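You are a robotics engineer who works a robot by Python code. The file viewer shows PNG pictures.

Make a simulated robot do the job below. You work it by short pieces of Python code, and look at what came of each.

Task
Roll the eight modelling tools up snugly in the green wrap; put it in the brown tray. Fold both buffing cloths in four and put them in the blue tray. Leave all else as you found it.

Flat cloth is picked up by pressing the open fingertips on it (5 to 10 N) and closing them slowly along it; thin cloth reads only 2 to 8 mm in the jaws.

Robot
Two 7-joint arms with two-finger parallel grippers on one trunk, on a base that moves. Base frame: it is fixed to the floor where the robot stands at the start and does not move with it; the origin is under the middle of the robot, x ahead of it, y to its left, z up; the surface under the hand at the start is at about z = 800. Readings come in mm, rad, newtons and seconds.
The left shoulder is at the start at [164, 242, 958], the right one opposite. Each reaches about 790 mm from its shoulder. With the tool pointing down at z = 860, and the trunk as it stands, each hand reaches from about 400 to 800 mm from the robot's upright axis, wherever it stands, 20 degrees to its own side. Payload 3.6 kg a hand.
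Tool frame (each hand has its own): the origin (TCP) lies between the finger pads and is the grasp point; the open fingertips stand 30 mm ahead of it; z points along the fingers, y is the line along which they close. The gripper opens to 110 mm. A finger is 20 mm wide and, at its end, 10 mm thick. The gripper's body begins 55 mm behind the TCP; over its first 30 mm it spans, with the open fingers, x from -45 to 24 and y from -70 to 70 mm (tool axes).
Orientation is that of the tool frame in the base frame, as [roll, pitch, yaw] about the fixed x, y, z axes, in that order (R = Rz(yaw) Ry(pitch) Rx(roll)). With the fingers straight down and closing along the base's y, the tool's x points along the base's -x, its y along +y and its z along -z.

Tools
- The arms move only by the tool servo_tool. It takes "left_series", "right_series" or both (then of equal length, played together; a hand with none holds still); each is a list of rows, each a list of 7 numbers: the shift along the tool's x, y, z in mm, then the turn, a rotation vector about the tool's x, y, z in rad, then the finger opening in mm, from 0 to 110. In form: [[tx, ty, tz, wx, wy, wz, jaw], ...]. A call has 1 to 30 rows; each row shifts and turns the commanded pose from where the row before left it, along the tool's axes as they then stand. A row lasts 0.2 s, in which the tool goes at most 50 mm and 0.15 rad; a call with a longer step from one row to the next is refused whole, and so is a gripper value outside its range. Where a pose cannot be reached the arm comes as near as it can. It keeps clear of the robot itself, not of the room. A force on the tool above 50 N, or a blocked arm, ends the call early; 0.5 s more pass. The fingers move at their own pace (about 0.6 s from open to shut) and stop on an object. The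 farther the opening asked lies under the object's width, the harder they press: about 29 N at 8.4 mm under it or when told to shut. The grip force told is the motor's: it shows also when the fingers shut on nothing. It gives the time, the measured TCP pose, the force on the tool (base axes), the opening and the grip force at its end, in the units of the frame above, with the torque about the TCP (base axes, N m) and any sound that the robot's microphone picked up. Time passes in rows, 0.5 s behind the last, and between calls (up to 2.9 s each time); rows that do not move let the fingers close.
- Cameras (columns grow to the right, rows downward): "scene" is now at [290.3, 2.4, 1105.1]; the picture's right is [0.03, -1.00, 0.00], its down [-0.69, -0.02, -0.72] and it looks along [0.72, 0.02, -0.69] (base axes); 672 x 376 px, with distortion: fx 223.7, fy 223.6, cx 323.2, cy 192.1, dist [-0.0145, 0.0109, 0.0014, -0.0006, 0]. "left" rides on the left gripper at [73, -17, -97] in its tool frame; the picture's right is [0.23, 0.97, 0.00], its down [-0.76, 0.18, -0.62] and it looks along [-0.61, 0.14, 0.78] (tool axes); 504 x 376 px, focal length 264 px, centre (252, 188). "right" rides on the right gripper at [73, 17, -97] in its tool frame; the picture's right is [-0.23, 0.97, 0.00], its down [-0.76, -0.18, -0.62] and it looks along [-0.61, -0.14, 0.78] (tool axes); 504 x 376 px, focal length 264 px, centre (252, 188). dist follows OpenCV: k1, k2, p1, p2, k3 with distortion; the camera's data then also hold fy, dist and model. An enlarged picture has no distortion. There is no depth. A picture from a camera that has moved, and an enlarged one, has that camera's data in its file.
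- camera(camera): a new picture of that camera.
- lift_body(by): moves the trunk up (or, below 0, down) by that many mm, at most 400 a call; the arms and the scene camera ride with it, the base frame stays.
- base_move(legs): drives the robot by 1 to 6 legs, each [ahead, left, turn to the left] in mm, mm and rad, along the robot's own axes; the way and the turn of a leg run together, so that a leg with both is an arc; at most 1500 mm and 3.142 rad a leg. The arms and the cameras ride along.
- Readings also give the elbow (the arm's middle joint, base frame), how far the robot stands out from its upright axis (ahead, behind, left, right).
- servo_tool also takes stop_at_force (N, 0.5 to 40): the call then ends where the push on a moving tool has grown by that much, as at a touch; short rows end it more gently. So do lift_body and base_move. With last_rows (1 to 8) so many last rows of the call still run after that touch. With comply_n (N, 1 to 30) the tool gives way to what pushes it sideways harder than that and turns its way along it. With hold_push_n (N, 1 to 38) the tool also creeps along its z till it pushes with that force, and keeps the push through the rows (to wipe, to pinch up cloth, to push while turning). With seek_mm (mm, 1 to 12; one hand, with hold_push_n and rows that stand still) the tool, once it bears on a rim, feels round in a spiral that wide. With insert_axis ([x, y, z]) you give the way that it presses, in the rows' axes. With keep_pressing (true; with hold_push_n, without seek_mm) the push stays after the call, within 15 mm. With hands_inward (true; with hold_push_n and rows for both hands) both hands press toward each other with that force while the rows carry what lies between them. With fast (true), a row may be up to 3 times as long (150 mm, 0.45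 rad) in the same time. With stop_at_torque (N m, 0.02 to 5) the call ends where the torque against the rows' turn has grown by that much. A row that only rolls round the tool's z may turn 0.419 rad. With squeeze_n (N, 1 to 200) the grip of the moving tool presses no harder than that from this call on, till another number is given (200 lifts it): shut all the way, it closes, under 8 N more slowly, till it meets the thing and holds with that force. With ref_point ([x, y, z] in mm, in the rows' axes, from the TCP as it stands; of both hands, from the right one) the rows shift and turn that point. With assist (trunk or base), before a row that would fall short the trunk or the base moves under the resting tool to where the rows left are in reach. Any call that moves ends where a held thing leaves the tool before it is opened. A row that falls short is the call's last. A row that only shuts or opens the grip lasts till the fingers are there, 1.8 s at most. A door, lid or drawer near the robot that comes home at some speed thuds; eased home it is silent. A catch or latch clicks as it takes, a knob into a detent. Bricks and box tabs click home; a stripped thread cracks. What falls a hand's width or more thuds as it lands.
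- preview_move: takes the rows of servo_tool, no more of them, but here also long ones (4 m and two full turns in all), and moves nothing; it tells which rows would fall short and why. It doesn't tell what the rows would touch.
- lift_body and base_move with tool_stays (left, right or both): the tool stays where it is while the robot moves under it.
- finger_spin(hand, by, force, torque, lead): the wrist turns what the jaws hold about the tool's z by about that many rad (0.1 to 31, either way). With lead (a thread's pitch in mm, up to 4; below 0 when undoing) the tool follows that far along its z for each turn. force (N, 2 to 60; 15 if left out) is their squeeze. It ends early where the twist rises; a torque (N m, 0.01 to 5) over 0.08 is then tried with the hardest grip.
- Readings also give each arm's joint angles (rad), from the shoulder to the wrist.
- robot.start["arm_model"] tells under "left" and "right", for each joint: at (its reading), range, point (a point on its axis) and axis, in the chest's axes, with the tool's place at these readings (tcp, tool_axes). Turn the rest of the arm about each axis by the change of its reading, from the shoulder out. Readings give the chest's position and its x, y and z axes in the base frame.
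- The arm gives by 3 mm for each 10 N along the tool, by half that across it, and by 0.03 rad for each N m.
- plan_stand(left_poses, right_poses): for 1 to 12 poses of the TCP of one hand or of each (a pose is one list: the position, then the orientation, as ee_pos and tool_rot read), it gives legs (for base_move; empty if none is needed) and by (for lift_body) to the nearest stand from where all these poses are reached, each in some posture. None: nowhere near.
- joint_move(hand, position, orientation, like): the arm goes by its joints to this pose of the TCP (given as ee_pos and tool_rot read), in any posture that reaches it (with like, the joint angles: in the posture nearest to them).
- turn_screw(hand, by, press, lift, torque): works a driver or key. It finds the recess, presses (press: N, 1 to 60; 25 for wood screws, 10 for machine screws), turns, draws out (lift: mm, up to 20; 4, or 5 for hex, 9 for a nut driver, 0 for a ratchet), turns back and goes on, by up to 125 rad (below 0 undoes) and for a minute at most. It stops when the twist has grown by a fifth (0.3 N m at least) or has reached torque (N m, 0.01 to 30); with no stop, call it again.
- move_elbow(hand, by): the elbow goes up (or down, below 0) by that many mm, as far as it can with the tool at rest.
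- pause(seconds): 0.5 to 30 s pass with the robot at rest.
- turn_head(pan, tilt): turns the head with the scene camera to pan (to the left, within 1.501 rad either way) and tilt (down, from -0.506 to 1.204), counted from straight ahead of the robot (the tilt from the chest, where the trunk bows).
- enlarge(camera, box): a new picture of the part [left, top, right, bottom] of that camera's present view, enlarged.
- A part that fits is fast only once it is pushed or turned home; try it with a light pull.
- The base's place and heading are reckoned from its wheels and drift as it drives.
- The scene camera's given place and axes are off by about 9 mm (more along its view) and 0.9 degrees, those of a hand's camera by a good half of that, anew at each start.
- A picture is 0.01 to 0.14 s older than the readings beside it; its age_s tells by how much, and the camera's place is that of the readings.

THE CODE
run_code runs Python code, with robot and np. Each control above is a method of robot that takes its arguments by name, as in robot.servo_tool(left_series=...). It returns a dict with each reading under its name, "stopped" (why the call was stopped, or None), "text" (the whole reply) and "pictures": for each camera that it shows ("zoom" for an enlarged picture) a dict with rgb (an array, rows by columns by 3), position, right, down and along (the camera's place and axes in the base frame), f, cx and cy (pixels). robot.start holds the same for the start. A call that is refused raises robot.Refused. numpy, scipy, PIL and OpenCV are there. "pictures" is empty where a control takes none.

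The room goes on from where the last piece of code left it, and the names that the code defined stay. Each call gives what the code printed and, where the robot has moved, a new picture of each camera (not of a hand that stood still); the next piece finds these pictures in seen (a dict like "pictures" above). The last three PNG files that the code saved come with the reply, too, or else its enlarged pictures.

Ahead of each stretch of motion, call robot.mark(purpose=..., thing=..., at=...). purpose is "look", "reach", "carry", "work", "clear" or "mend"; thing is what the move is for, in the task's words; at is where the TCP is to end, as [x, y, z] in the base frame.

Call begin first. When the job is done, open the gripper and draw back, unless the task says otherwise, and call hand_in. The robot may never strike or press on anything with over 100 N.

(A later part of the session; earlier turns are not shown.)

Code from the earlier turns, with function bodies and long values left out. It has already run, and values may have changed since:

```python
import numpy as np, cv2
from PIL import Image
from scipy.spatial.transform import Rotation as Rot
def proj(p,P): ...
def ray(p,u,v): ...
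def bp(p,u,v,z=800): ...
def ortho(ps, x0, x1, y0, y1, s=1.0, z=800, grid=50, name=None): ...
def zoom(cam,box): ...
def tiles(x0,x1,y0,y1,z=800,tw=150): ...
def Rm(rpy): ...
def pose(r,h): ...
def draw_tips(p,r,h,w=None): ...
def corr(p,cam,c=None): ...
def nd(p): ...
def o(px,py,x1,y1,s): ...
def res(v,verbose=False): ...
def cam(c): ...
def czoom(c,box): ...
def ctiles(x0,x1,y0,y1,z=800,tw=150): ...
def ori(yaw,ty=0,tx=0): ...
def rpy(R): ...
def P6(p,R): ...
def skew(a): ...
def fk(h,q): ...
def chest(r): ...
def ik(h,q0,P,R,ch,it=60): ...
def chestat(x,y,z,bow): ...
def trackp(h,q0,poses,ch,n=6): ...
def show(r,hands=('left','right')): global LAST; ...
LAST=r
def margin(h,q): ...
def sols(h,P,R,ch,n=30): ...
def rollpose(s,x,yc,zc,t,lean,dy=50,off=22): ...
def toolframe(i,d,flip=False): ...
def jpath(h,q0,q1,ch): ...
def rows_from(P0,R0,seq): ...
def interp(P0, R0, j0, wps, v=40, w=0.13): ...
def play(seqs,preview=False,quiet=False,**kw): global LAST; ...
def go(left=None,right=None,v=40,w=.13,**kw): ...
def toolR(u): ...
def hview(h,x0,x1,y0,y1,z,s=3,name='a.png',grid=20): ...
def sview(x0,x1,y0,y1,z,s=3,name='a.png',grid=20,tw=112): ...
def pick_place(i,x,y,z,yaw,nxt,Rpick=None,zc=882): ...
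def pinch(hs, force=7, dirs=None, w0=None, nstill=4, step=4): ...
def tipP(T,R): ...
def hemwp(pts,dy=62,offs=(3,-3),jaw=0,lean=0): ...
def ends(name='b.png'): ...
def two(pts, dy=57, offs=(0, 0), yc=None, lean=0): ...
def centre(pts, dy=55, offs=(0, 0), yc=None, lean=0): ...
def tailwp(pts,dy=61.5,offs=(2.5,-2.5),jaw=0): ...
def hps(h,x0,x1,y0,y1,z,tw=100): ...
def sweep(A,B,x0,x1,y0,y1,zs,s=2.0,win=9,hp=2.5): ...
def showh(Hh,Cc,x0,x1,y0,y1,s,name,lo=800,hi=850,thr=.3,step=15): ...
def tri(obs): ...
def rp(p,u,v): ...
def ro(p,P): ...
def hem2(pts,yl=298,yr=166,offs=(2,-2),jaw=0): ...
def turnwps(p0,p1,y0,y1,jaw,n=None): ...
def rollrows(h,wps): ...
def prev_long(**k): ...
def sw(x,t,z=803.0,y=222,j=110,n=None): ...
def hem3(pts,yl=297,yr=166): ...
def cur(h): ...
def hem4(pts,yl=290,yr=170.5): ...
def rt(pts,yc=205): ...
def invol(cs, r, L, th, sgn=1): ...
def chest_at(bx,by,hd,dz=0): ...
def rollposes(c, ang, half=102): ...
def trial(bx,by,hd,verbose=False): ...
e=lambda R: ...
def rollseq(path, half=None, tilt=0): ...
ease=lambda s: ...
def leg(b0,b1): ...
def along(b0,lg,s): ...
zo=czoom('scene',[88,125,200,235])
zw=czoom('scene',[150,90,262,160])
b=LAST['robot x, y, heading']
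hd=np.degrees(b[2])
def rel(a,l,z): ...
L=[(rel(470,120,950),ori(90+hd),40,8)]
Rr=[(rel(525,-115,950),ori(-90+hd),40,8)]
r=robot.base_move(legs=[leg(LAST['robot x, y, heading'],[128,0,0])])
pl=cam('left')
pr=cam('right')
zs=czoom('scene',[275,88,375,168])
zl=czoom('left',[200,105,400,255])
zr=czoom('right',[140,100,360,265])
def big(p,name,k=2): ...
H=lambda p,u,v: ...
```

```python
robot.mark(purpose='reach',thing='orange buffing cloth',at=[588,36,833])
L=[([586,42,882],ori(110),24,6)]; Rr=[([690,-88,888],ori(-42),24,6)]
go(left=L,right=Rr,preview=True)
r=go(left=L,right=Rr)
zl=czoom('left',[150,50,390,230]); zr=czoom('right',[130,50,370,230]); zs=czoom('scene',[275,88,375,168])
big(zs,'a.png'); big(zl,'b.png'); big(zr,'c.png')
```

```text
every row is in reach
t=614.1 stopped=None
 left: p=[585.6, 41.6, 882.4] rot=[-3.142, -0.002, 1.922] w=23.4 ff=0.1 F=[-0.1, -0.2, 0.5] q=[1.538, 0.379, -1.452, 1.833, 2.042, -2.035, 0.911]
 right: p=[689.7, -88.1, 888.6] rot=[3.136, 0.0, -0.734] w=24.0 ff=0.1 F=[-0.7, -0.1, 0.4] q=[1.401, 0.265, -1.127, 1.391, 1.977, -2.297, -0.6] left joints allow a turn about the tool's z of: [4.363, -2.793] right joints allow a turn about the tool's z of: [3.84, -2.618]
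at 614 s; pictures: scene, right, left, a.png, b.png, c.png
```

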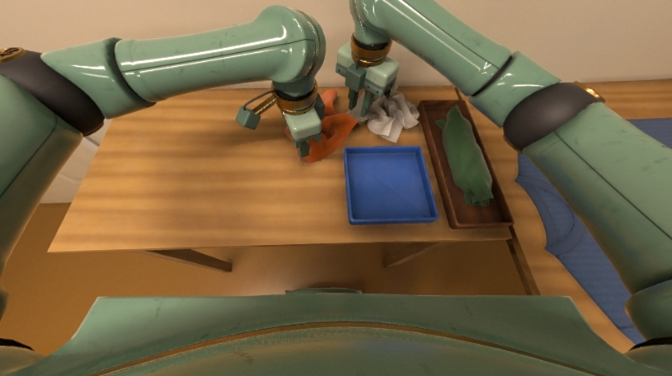

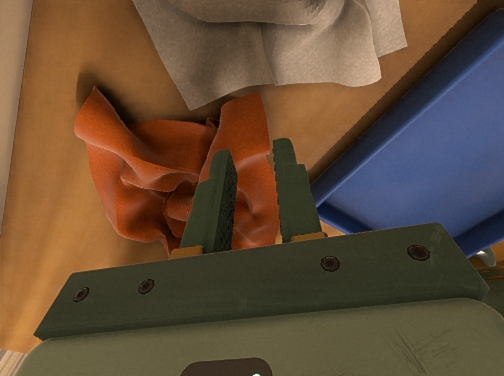

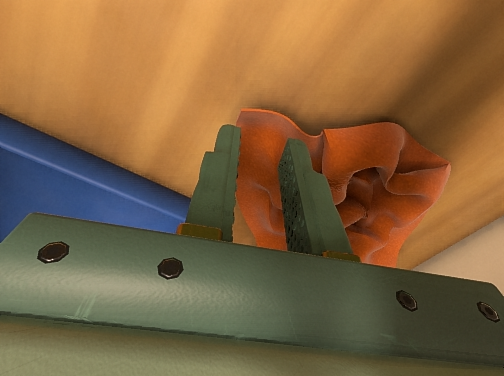

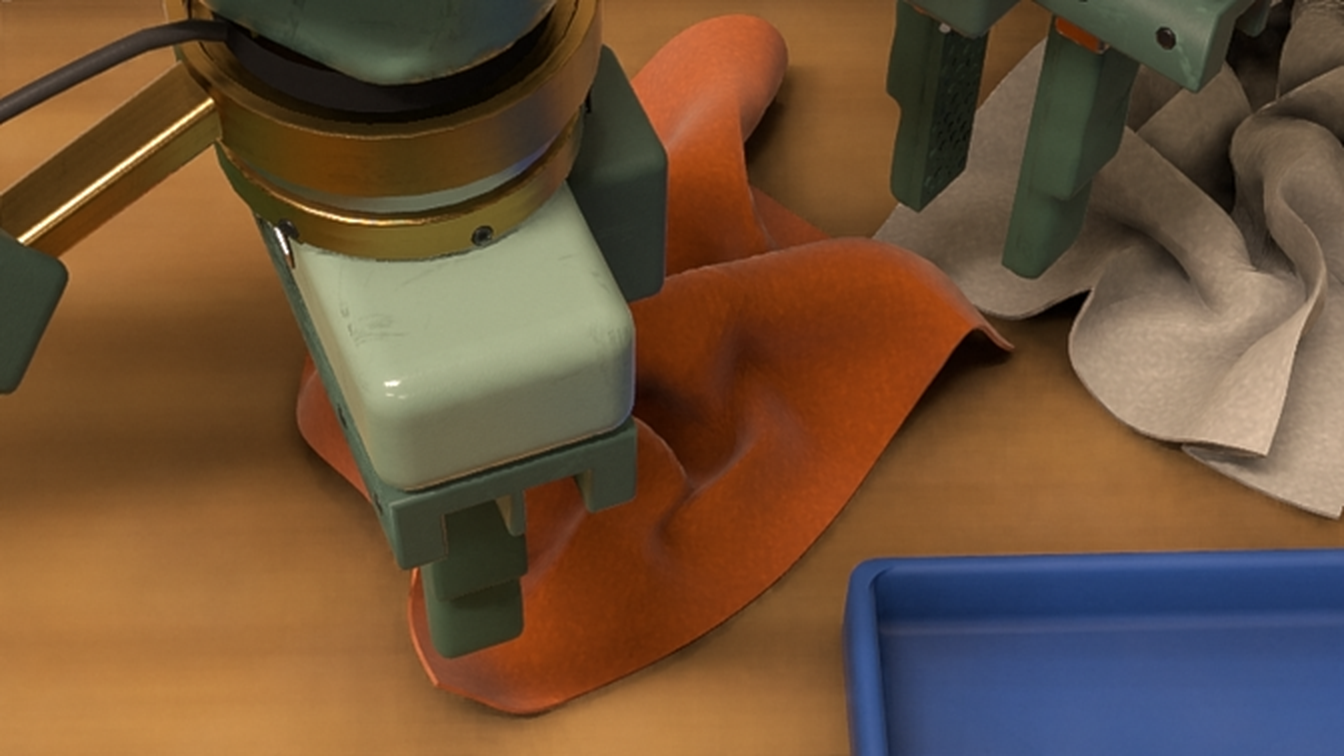

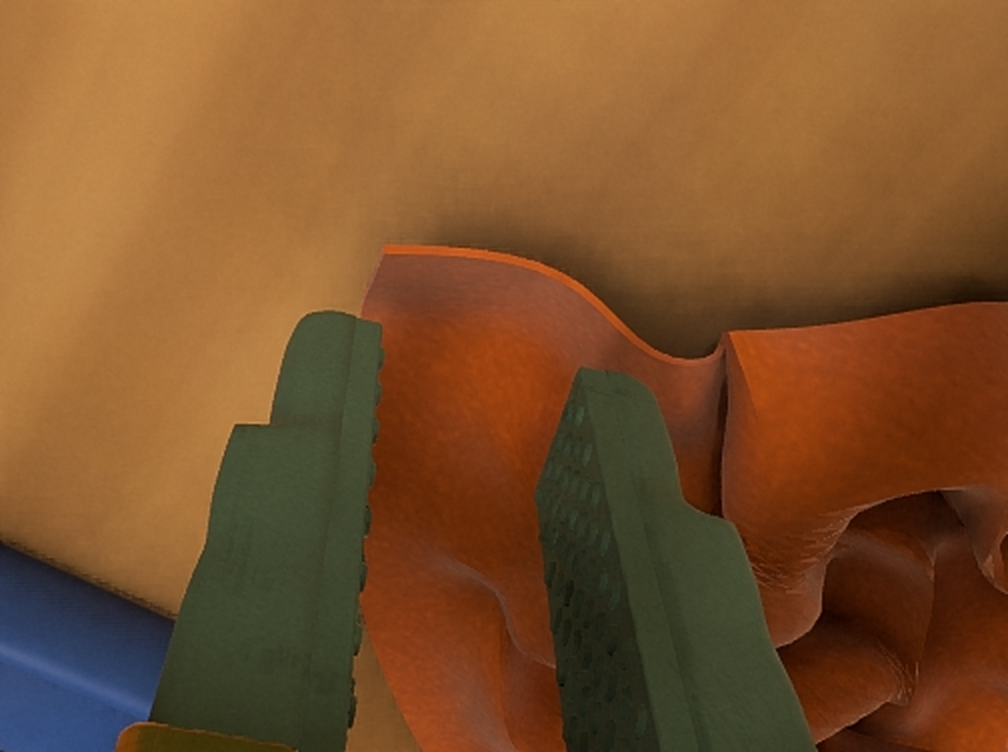

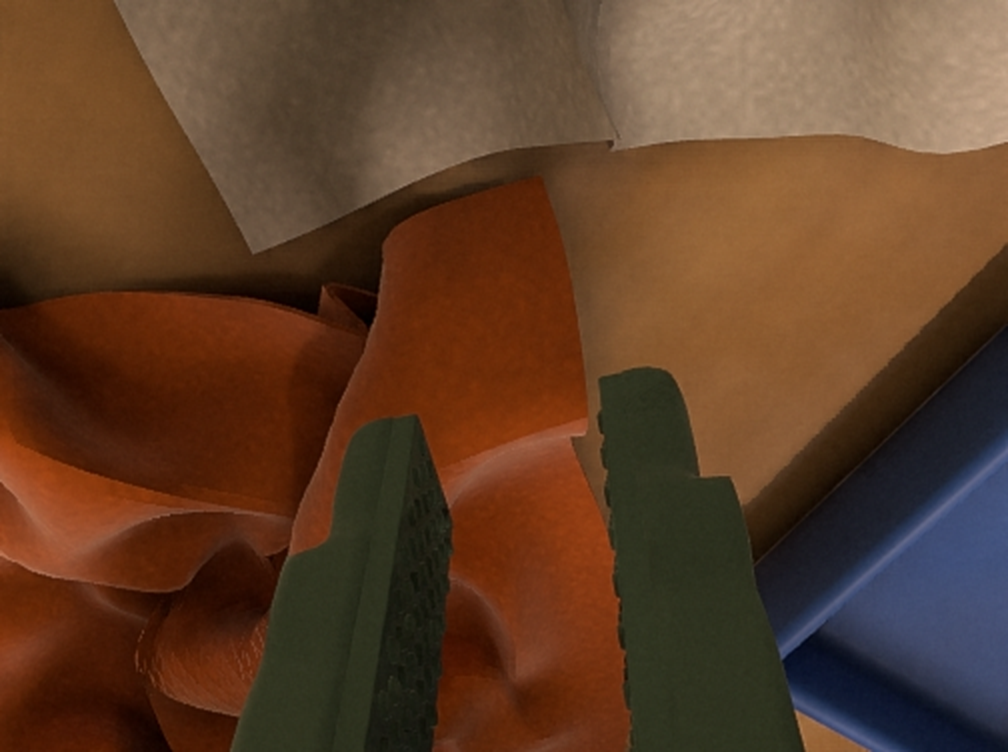

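```python
print('B',tri([H(zs,1014,350),H(zr,541,177)]))
print('ridge',tri([H(zs,975,328),H(zr,586,430)]))
print('side edge end',np.round(bp(zr,385/2,243/2,802)),np.round(bp(zr,385/2,243/2,815)))
print('hidden',np.round(bp(zr,325/2,287/2,803)),'white corner',np.round(bp(zr,253/2,253/2,801)),np.round(bp(zr,480/2,152/2,801)))
print('A',tri([H(zs,437,684),H(zl,385,246)]))
hview('right',640,780,-140,-10,803,s=6,name='a.png',grid=10)
hview('left',540,680,-30,100,803,s=6,name='b.png',grid=10)
```

```text
B (array([ 698.5, -106.2,  796.1]), [0.2, 0.2])
ridge (array([675.1, -87.2, 832. ]), [1.0, 1.0])
side edge end [715. -83. 802.] [717. -88. 815.]
hidden [720. -70. 803.] white corner [734. -67. 801.] [ 710. -105.  801.]
A (array([568.8,  47.1, 832.2]), [0.1, 0.1])
at 614 s; pictures: a.png, b.png
```

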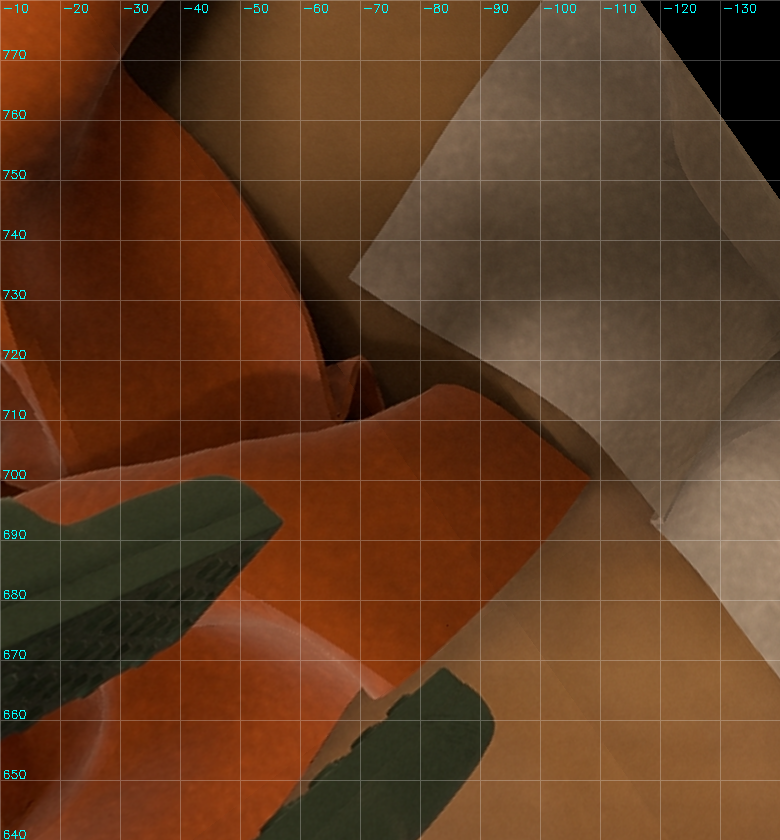

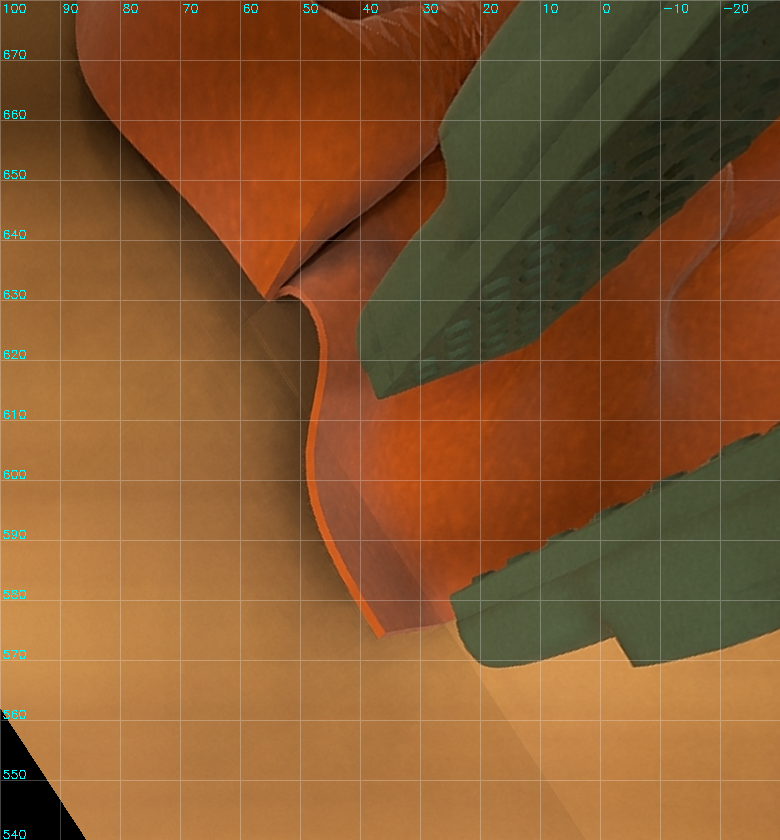

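```python
def nvec(yaw,s=1):  # direction from the near finger to the far finger for a left (s=1) or right (s=-1) hand
    a=np.radians(yaw-90*s); return np.array([np.cos(a),np.sin(a),0])
L=[([591,34,856],ori(110),22,3),([591,37,836],ori(110),22,4)]
Rr=[([698.5,-91,858],ori(-40),20,3),([698,-90,834.7],ori(-40),20,4)]
r=go(left=L,right=Rr,stop_at_force=8,quiet=True)
r=pinch(['left','right'],force=7,dirs={'left':nvec(110),'right':nvec(-40,-1)},nstill=5,step=3)
ends('a.png')
zs=czoom('scene',[275,88,375,168]); big(zs,'b.png')
```

```text
t=621.1 stopped=None
 left: p=[599.0, 39.8, 832.9] rot=[-3.135, 0.005, 1.918] w=2.2 ff=17.2 F=[-2.3, -0.4, 6.3] q=[1.401, 0.358, -1.428, 1.73, 1.885, -1.986, 0.787]
 right: p=[702.5, -83.0, 833.1] rot=[-3.134, -0.002, -0.696] w=2.0 ff=20.2 F=[-1.3, -1.2, 7.3] q=[1.29, 0.204, -1.087, 1.264, 1.744, -2.161, -0.824] left joints allow a turn about the tool's z of: [4.014, -2.269] right joints allow a turn about the tool's z of: [3.84, -2.094]
at 621 s; pictures: scene, right, left, a.png, b.png
```

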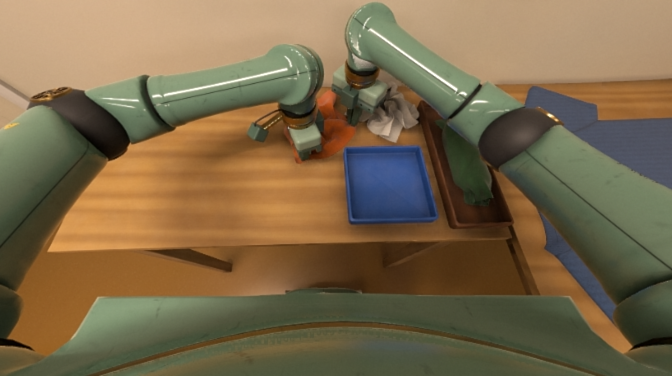

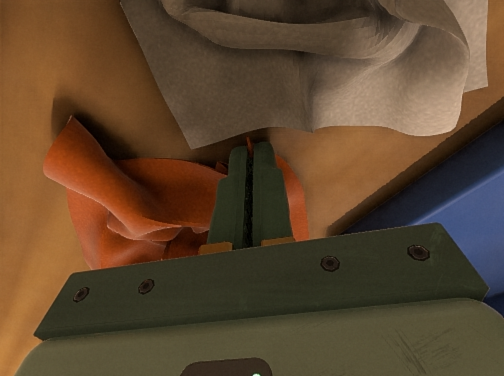

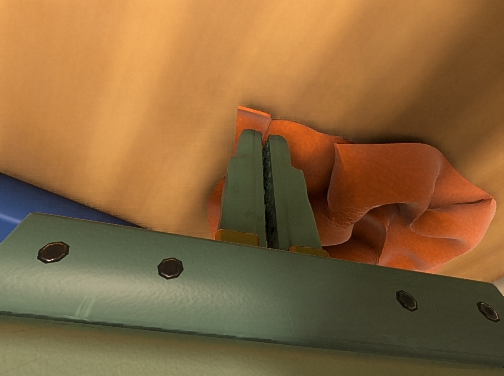

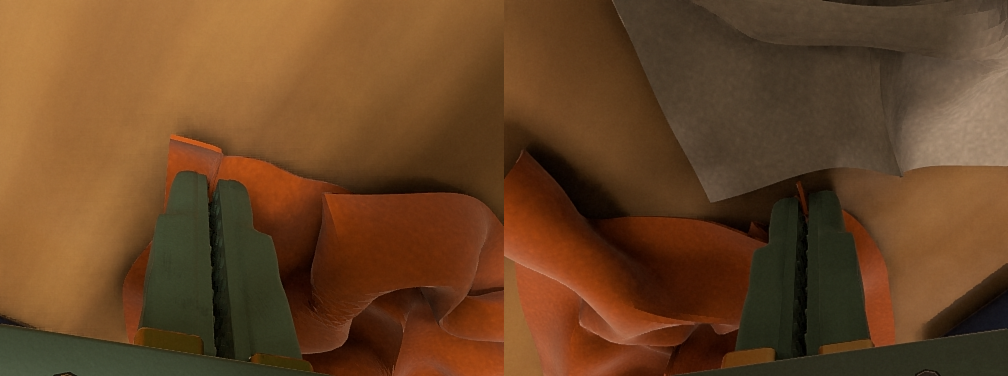

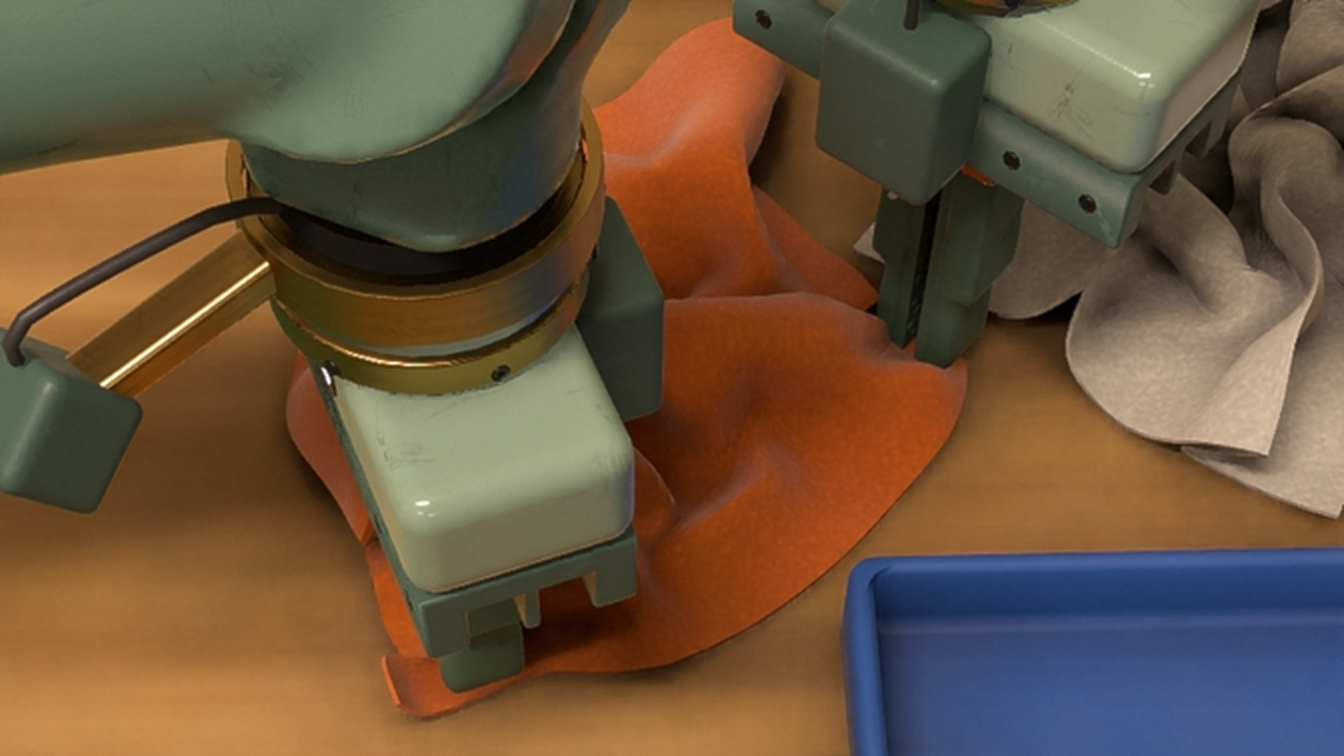

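```python
def pairposes(c,ang,half,lean=0,tilt=0,dyaw=(0,0)):
    # c: middle between the fingertips; ang: 0 = left hand at +y; tilt>0 leans along the pair's 'far' direction; lean>0 leans the hands apart
    Rz=Rot.from_euler('z',ang,degrees=True).as_matrix(); out={}
    for h,s,dy in(('left',1,dyaw[0]),('right',-1,dyaw[1])):
        R=Rz@ori(90*s+dy,tilt,-lean*s); out[h]=(tipP(np.array(c,float)+Rz@[0,s*half,.4*s],R),R)
    return out
def pairwps(keys):
    # keys: (c,ang,half,jaw,n[,lean[,tilt]])
    W={'left':[],'right':[]}
    for k in keys:
        p=pairposes(k[0],k[1],k[2],*k[5:])
        for h in W: W[h].append((p[h][0],p[h][1],k[3],k[4]))
    return W
ANG=38; U=np.array([np.cos(np.radians(ANG)),np.sin(np.radians(ANG)),0]); C=np.array([575,130,0.])
Z=lambda z: np.array([0,0,z])
robot.mark(purpose='work',thing='orange buffing cloth',at=[560,115,1100])
keys=[([648,-18,835],40,83,0,2),([628,10,920],39,90,0,3),([585,75,1020],38,93,0,4),(C-30*U+Z(1075),38,94,0,4)]
W=pairwps(keys)
go(left=W['left'],right=W['right'],preview=True)
```

```text
every row is in reach
at 621 s; pictures: scene
```

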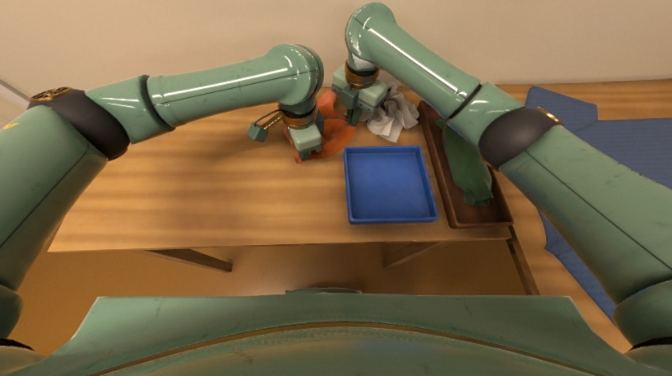

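```python
r=go(left=W['left'],right=W['right'])
ps=cam('scene'); Image.fromarray(ps['rgb'][:260,120:520]).resize((1200,780),Image.LANCZOS).save('c.png')
```

```text
t=624.5 stopped=None
 left: p=[492.7, 185.2, 1102.3] rot=[3.135, 0.003, 2.232] w=1.8 ff=29.0 F=[-0.4, -0.2, -0.2] q=[2.269, 0.885, -1.477, 2.229, 2.861, -2.168, 1.272]
 right: p=[610.8, 38.0, 1101.9] rot=[3.14, 0.007, -0.909] w=2.0 ff=20.6 F=[-0.4, 0.3, 0.4] q=[2.014, 0.007, -1.319, 1.311, 2.644, -2.379, 0.005] left joints allow a turn about the tool's z of: [4.189, -2.269] right joints allow a turn about the tool's z of: [3.491, -3.316]
at 625 s; pictures: scene, right, left, c.png
```

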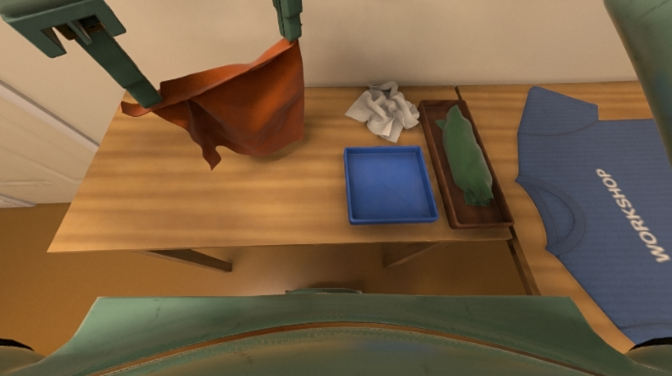

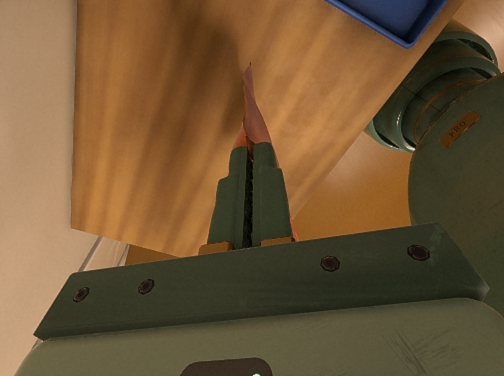

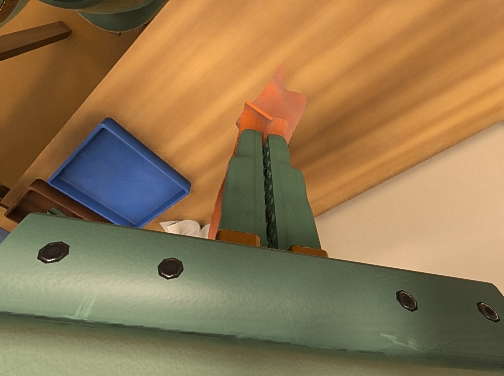

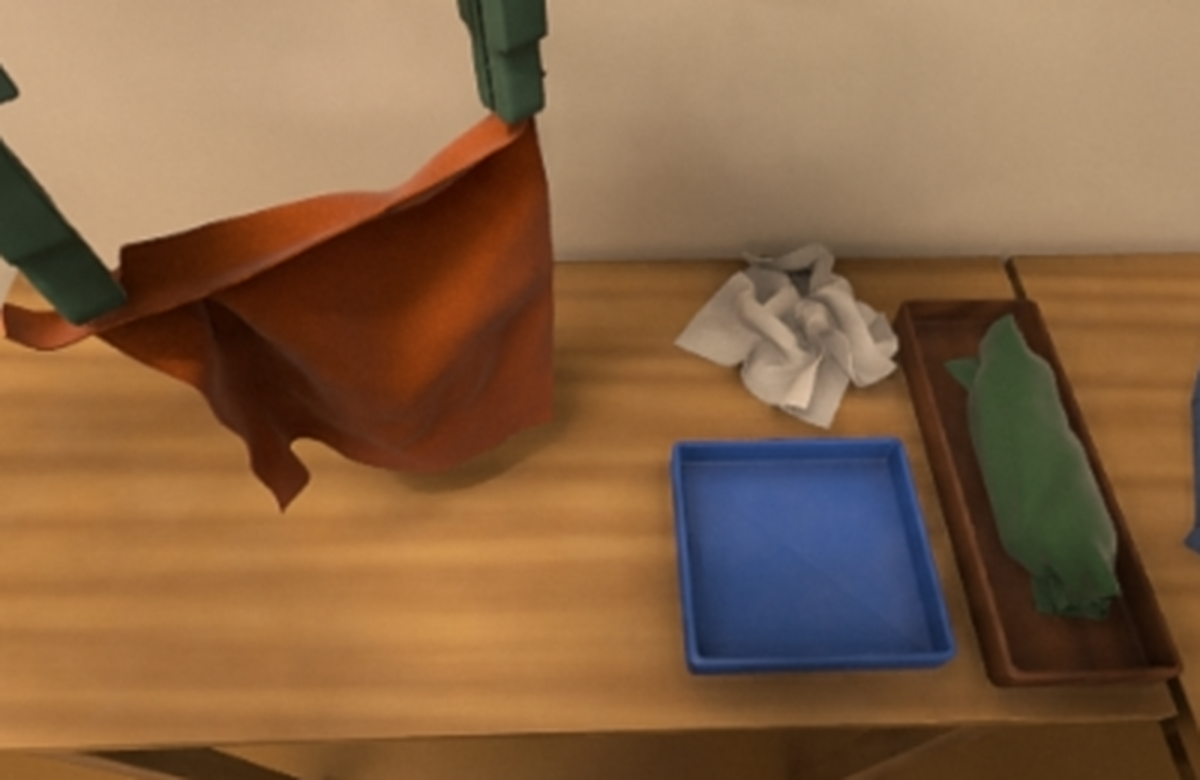

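```python
zl=czoom('left',[190,40,350,160]); zr=czoom('right',[170,40,330,160]); zs=czoom('scene',[105,25,335,180])
big(zs,'a.png'); big(zl,'b.png'); big(zr,'c.png')
```

```text
at 626 s; pictures: a.png, b.png, c.png
```

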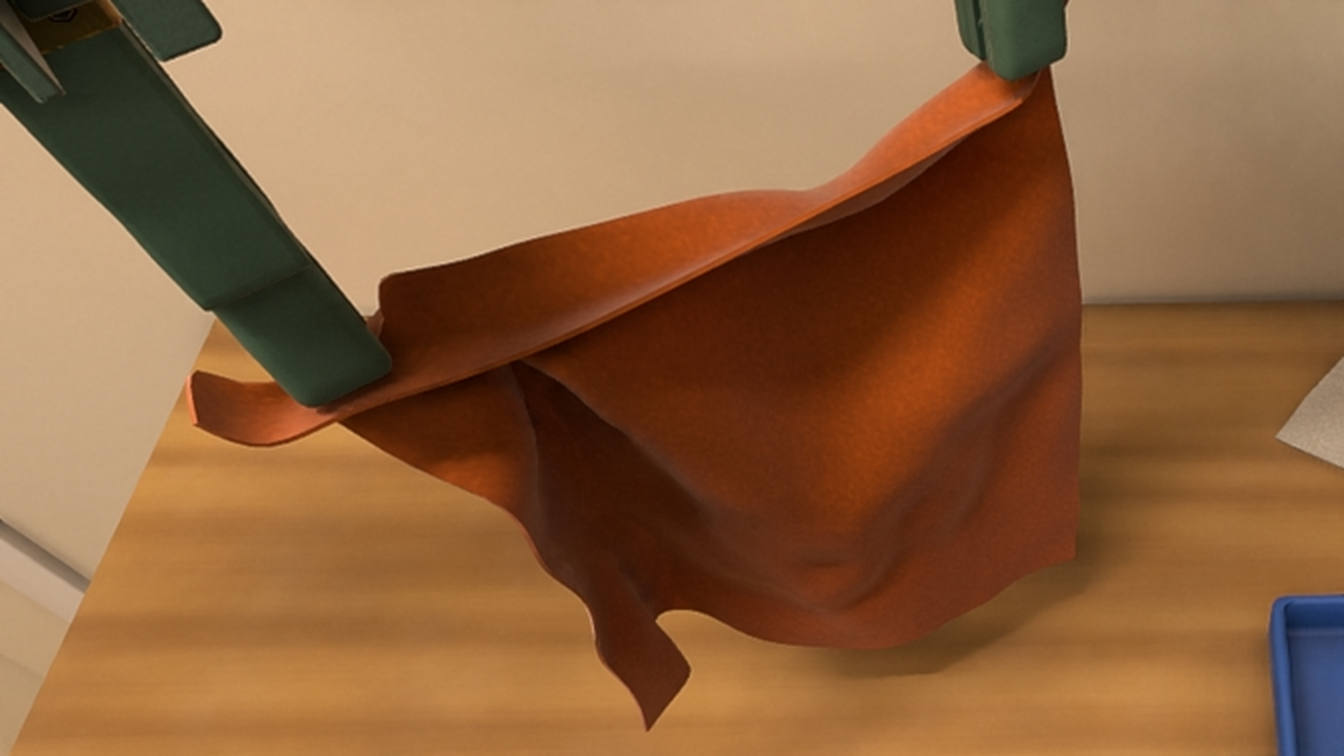

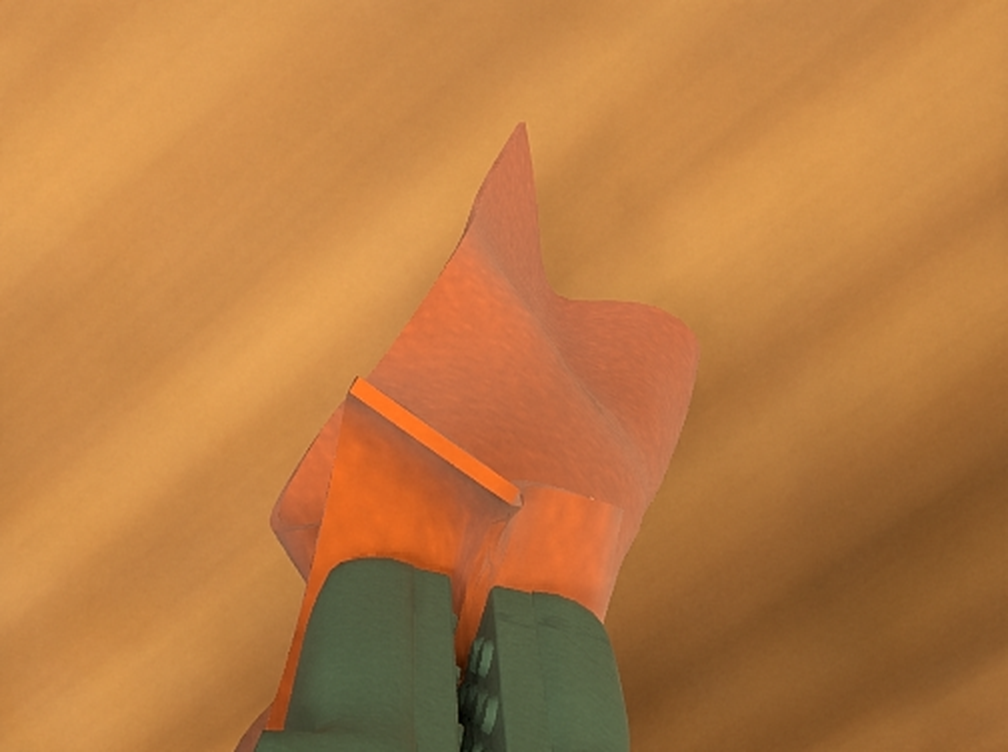

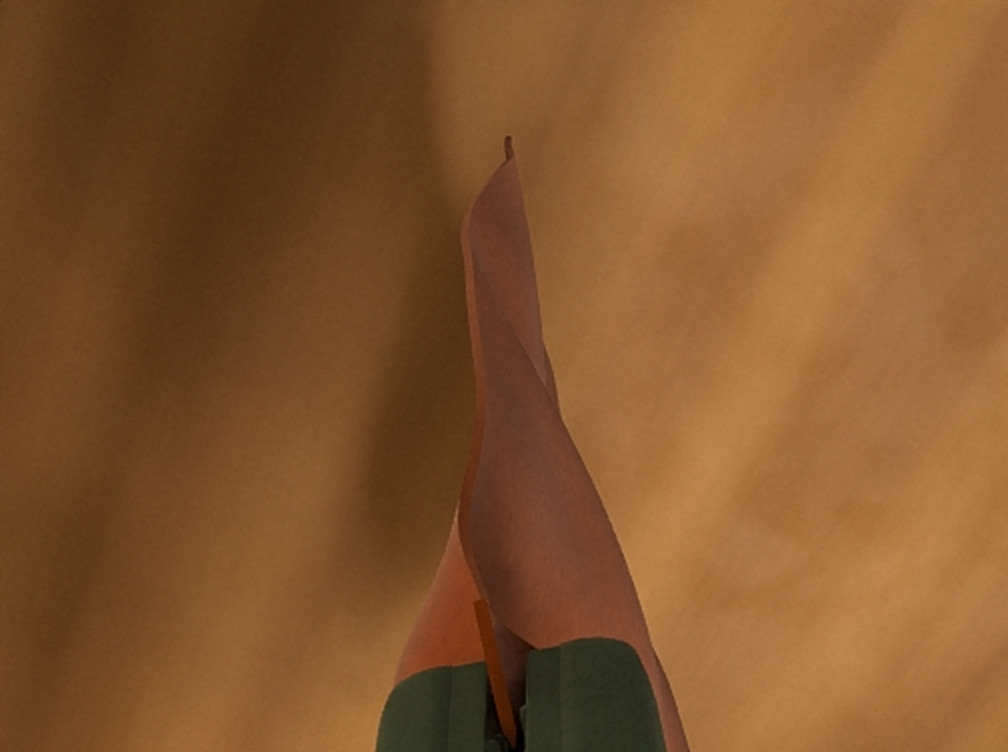

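```python
print('left bottom',tri([H(zs,648,731),H(zl,523,123)]))
print('right bottom',tri([H(zs,1075,558),H(zr,508,136)]))
print('left top corner',tri([H(zs,194,426),H(zl,352,385)]))
print('far fold',tri([H(zs,385,277),H(zl,618,505)]))
print('wave',tri([H(zs,690,670),H(zl,548,290)]), tri([H(zs,665,612),H(zl,695,335)]))
print(cur('left')[0],cur('right')[0])
```

```text
left bottom (array([505.5, 200.3, 882.4]), [1.1, 1.1])
right bottom (array([615.6,  39.2, 845.4]), [0.7, 0.7])
left top corner (array([ 465.6,  197.5, 1082.7]), [0.4, 0.4])
far fold (array([ 510.2,  192.9, 1062.7]), [18.4, 18.4])
wave (array([530.9, 187.3, 885.1]), [1.4, 1.4]) (array([557.1, 202.9, 884.2]), [3.3, 3.3])
[ 492.7  185.2 1102.3] [ 610.8   38.  1101.9]
at 626 s; pictures: none, as the robot has not moved
```

```python
Rz=Rot.from_euler('z',-38,degrees=True)
o=cur('left')[0]-[0,0,30]
for z_ in (1085,1075,1065,1055,1040):
    P=bp(zs,385/2,277/2,z_); print(z_,np.round(Rz.apply(P-o)),np.round(proj(zl,P)*2), np.round(Rz.apply(bp(zs,740/2,190/2,z_)-o)))
for P in ([505.5,200.3,882.4],[615.6,39.2,845.4],[465.6,197.5,1082.7],[530.9,187.3,885.1],[557.1,202.9,884.2]): print(np.round(Rz.apply(np.array(P)-o)))
z2=czoom('scene',[115,60,215,130]); big(z2,'a.png')
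z3=czoom('left',[190,90,350,250]); big(z3,'b.png')
```

```text
1085 [  0. -21.  13.] [397. 964.] [-22. -95.  13.]
1075 [ 16. -21.   3.] [565. 922.] [ -8. -99.   3.]
1065 [ 32. -21.  -7.] [712. 885.] [   7. -103.   -7.]
1055 [ 48. -20. -17.] [842. 853.] [  21. -108.  -17.]
1040 [ 72. -20. -32.] [1011.  810.] [  43. -114.  -32.]
[  19.    4. -190.]
[   7. -191. -227.]
[-14.  26.  10.]
[  31.  -22. -187.]
[  62.  -26. -188.]
at 626 s; pictures: a.png, b.png
```

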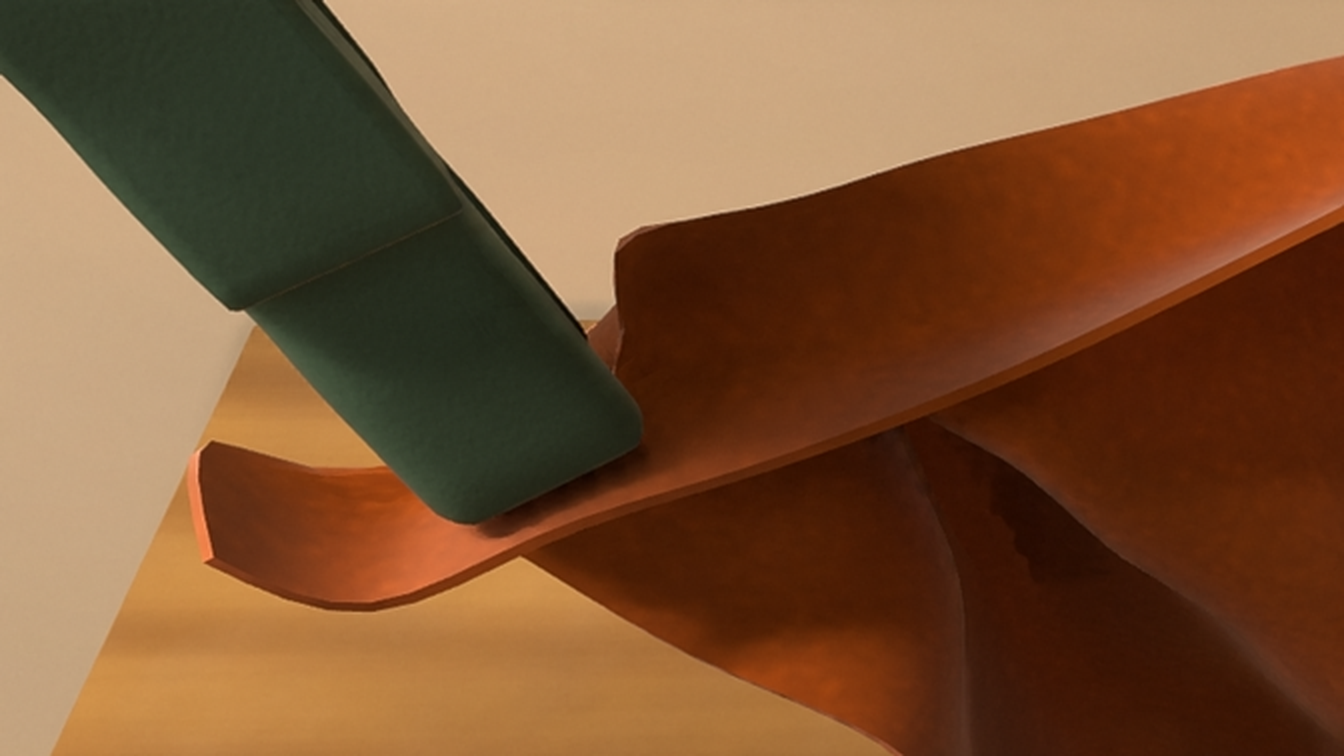

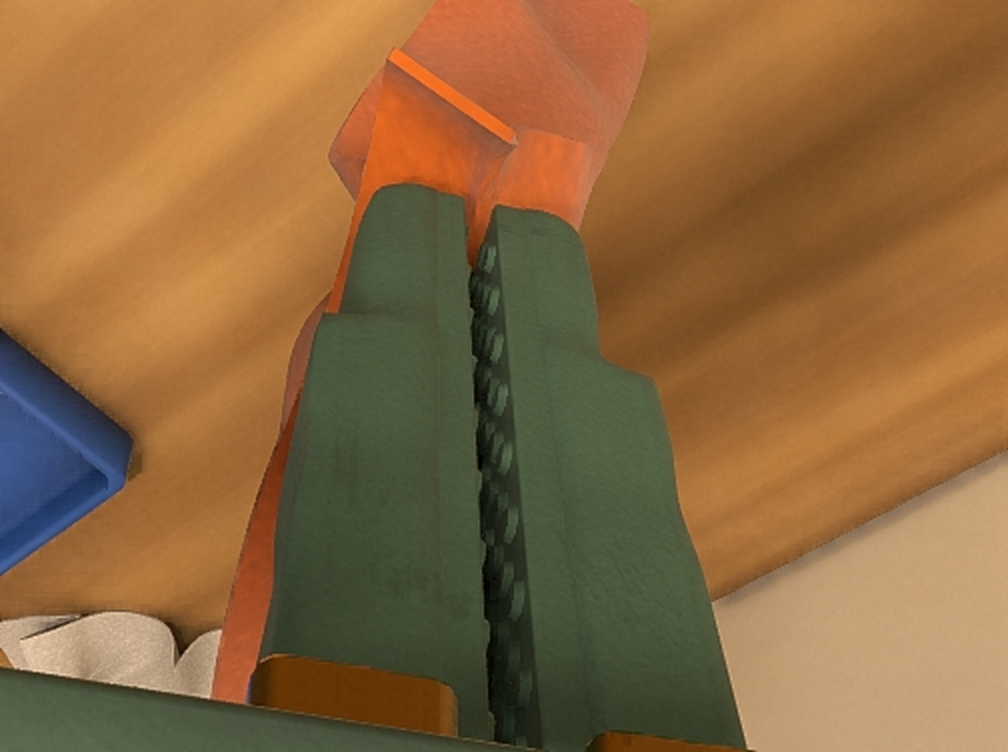

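```python
def pairwps(keys,dz=0,du=0):
    # keys: (c,ang,half,jaw,n[,lean[,tilt]]); dz, du: offsets of the left hand in height and along 'far' (numbers or one per key)
    W={'left':[],'right':[]}
    dz=np.broadcast_to(dz,len(keys)); du=np.broadcast_to(du,len(keys))
    for k,d,e in zip(keys,dz,du):
        p=pairposes(k[0],k[1],k[2],*k[5:]); u=np.array([np.cos(np.radians(k[1])),np.sin(np.radians(k[1])),0])
        for h in W: W[h].append((p[h][0]+((Z(d)+e*u) if h=='left' else 0),p[h][1],k[3],k[4]))
    return W
C=np.array([555,112,0.])
robot.mark(purpose='work',thing='orange buffing cloth',at=list(C+85*U+Z(930)))
keys=[(C-72*U+Z(1060),38,93.5,0,4),(C-72*U+Z(1043),38,93,0,2),(C-52*U+Z(1022),38,93,0,2),(C+12*U+Z(970),38,93,0,5),(C+85*U+Z(900),38,93,0,6)]
W=pairwps(keys,dz=[-22,-30,-30,-30,-28])
go(left=W['left'],right=W['right'],preview=True)
r=go(left=W['left'],right=W['right'])
zs=czoom('scene',[160,70,360,230]); big(zs,'a.png')
sview(400,760,-60,320,802,s=2.6,name='c.png',grid=20)
```

```text
every row is in reach
t=631.3 stopped=None
 left: p=[565.1, 238.8, 902.9] rot=[3.138, -0.002, 2.232] w=1.8 ff=29.1 F=[-0.4, -0.4, 0.2] q=[1.648, 1.023, -1.524, 2.147, 2.082, -1.89, 0.838]
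 right: p=[680.6, 90.2, 929.6] rot=[3.139, -0.005, -0.906] w=2.0 ff=20.5 F=[-0.4, 0.2, 0.3] q=[1.599, -0.262, -1.225, 0.86, 1.937, -2.176, -0.436] left joints allow a turn about the tool's z of: [4.363, -2.269] right joints allow a turn about the tool's z of: [3.84, -2.618]
at 631 s; pictures: scene, right, left, a.png, c.png
```

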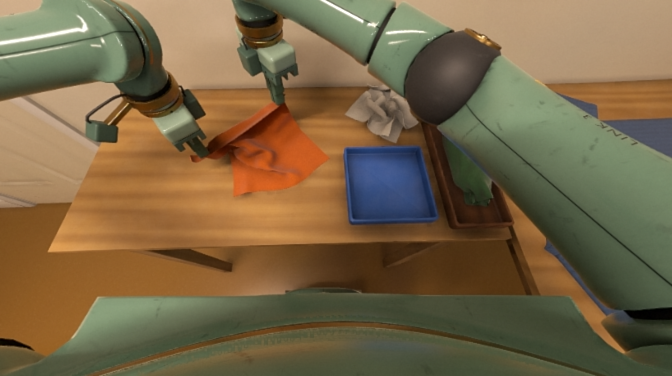

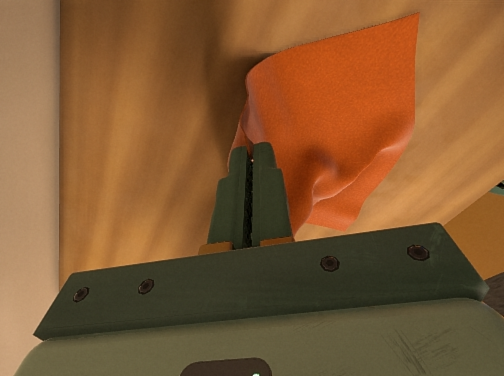

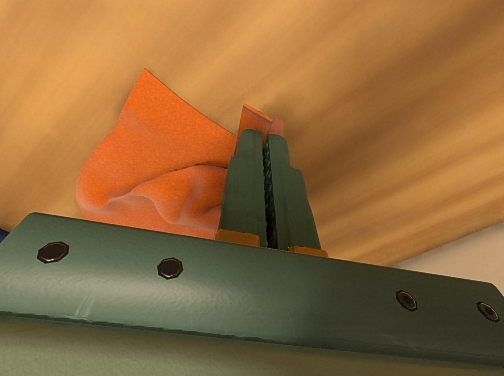

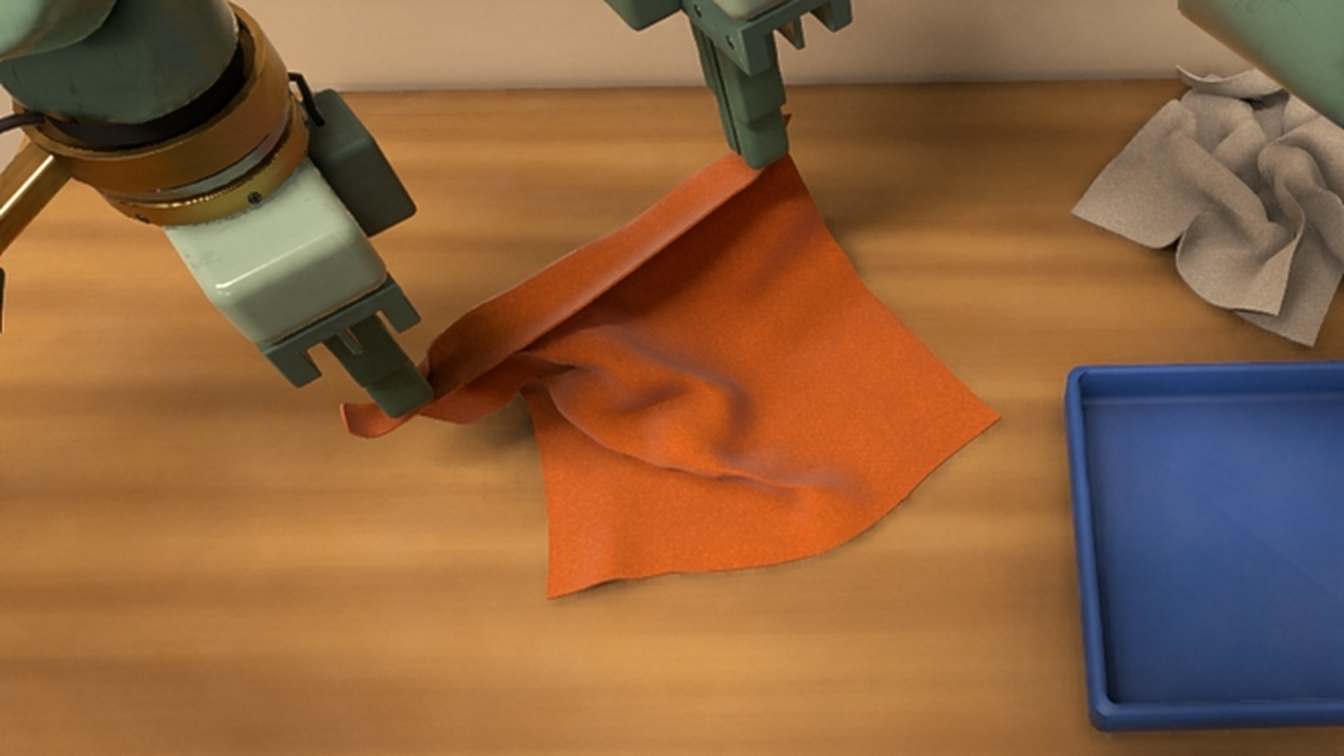

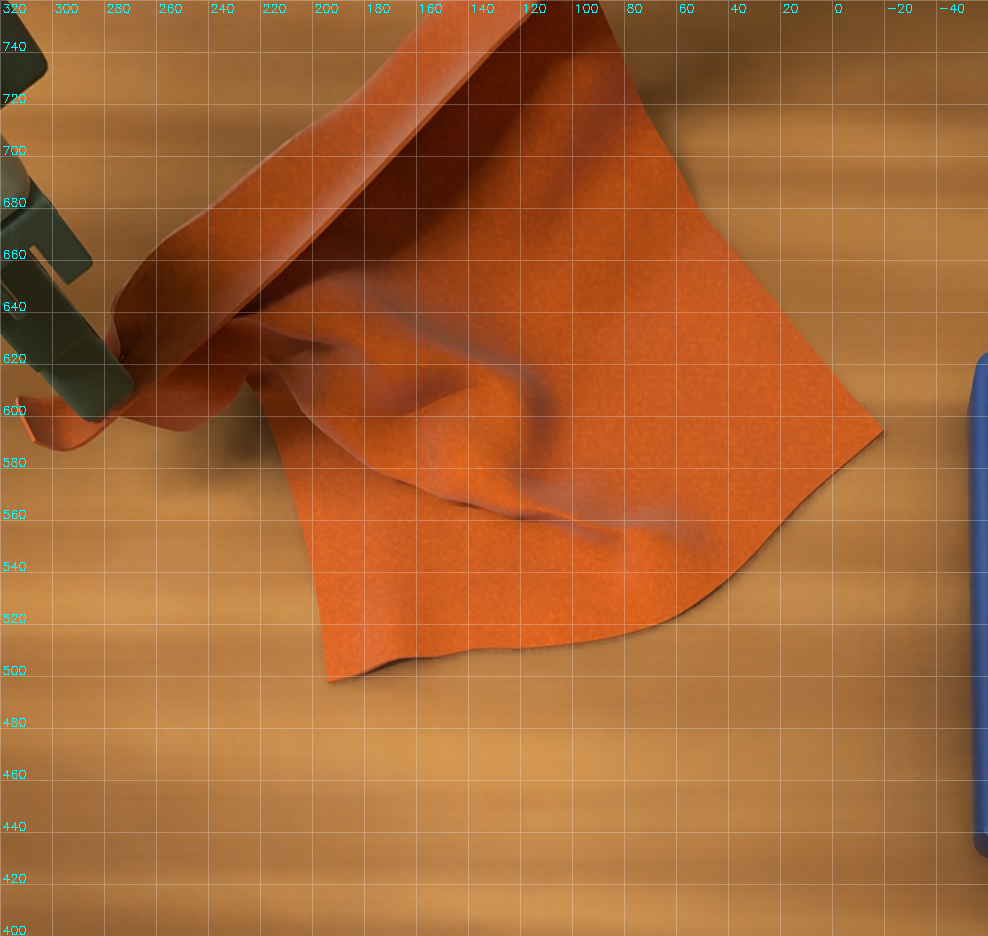

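```python
robot.mark(purpose='work',thing='orange buffing cloth',at=[455,135,835])
keys=[([640,160,975],28,94,0,3),([680,145,1040],12,94.5,0,3),([712,135,1068],2,95,0,3),([716,135,1050],0,95,0,2),([700,135,1022],0,95,0,2),([640,135,975],0,95,0,4),([540,135,885],0,95,0,6),([470,135,826],0,95,0,5),([452,135,808],0,95,0,3)]
W=pairwps(keys,dz=[-10,0,0,0,0,0,0,0,0])
go(left=W['left'],right=W['right'],preview=True)
r=go(left=W['left'],right=W['right'])
zs=czoom('scene',[160,70,360,230]); big(zs,'a.png')
```

```text
every row is in reach
t=638.6 stopped=None
 left: p=[451.2, 229.7, 838.5] rot=[-3.138, -0.002, 1.576] w=1.8 ff=28.9 F=[-0.3, -0.3, 0.2] q=[1.264, 1.131, -1.443, 2.51, 1.77, -1.876, 0.422]
 right: p=[451.7, 40.2, 838.0] rot=[3.138, 0.003, -1.573] w=1.8 ff=19.7 F=[0.0, 0.1, 0.4] q=[1.454, 0.073, -1.627, 1.979, 1.897, -1.984, 0.969] left joints allow a turn about the tool's z of: [3.491, -2.618] right joints allow a turn about the tool's z of: [2.094, -4.363]
at 639 s; pictures: scene, right, left, a.png
```

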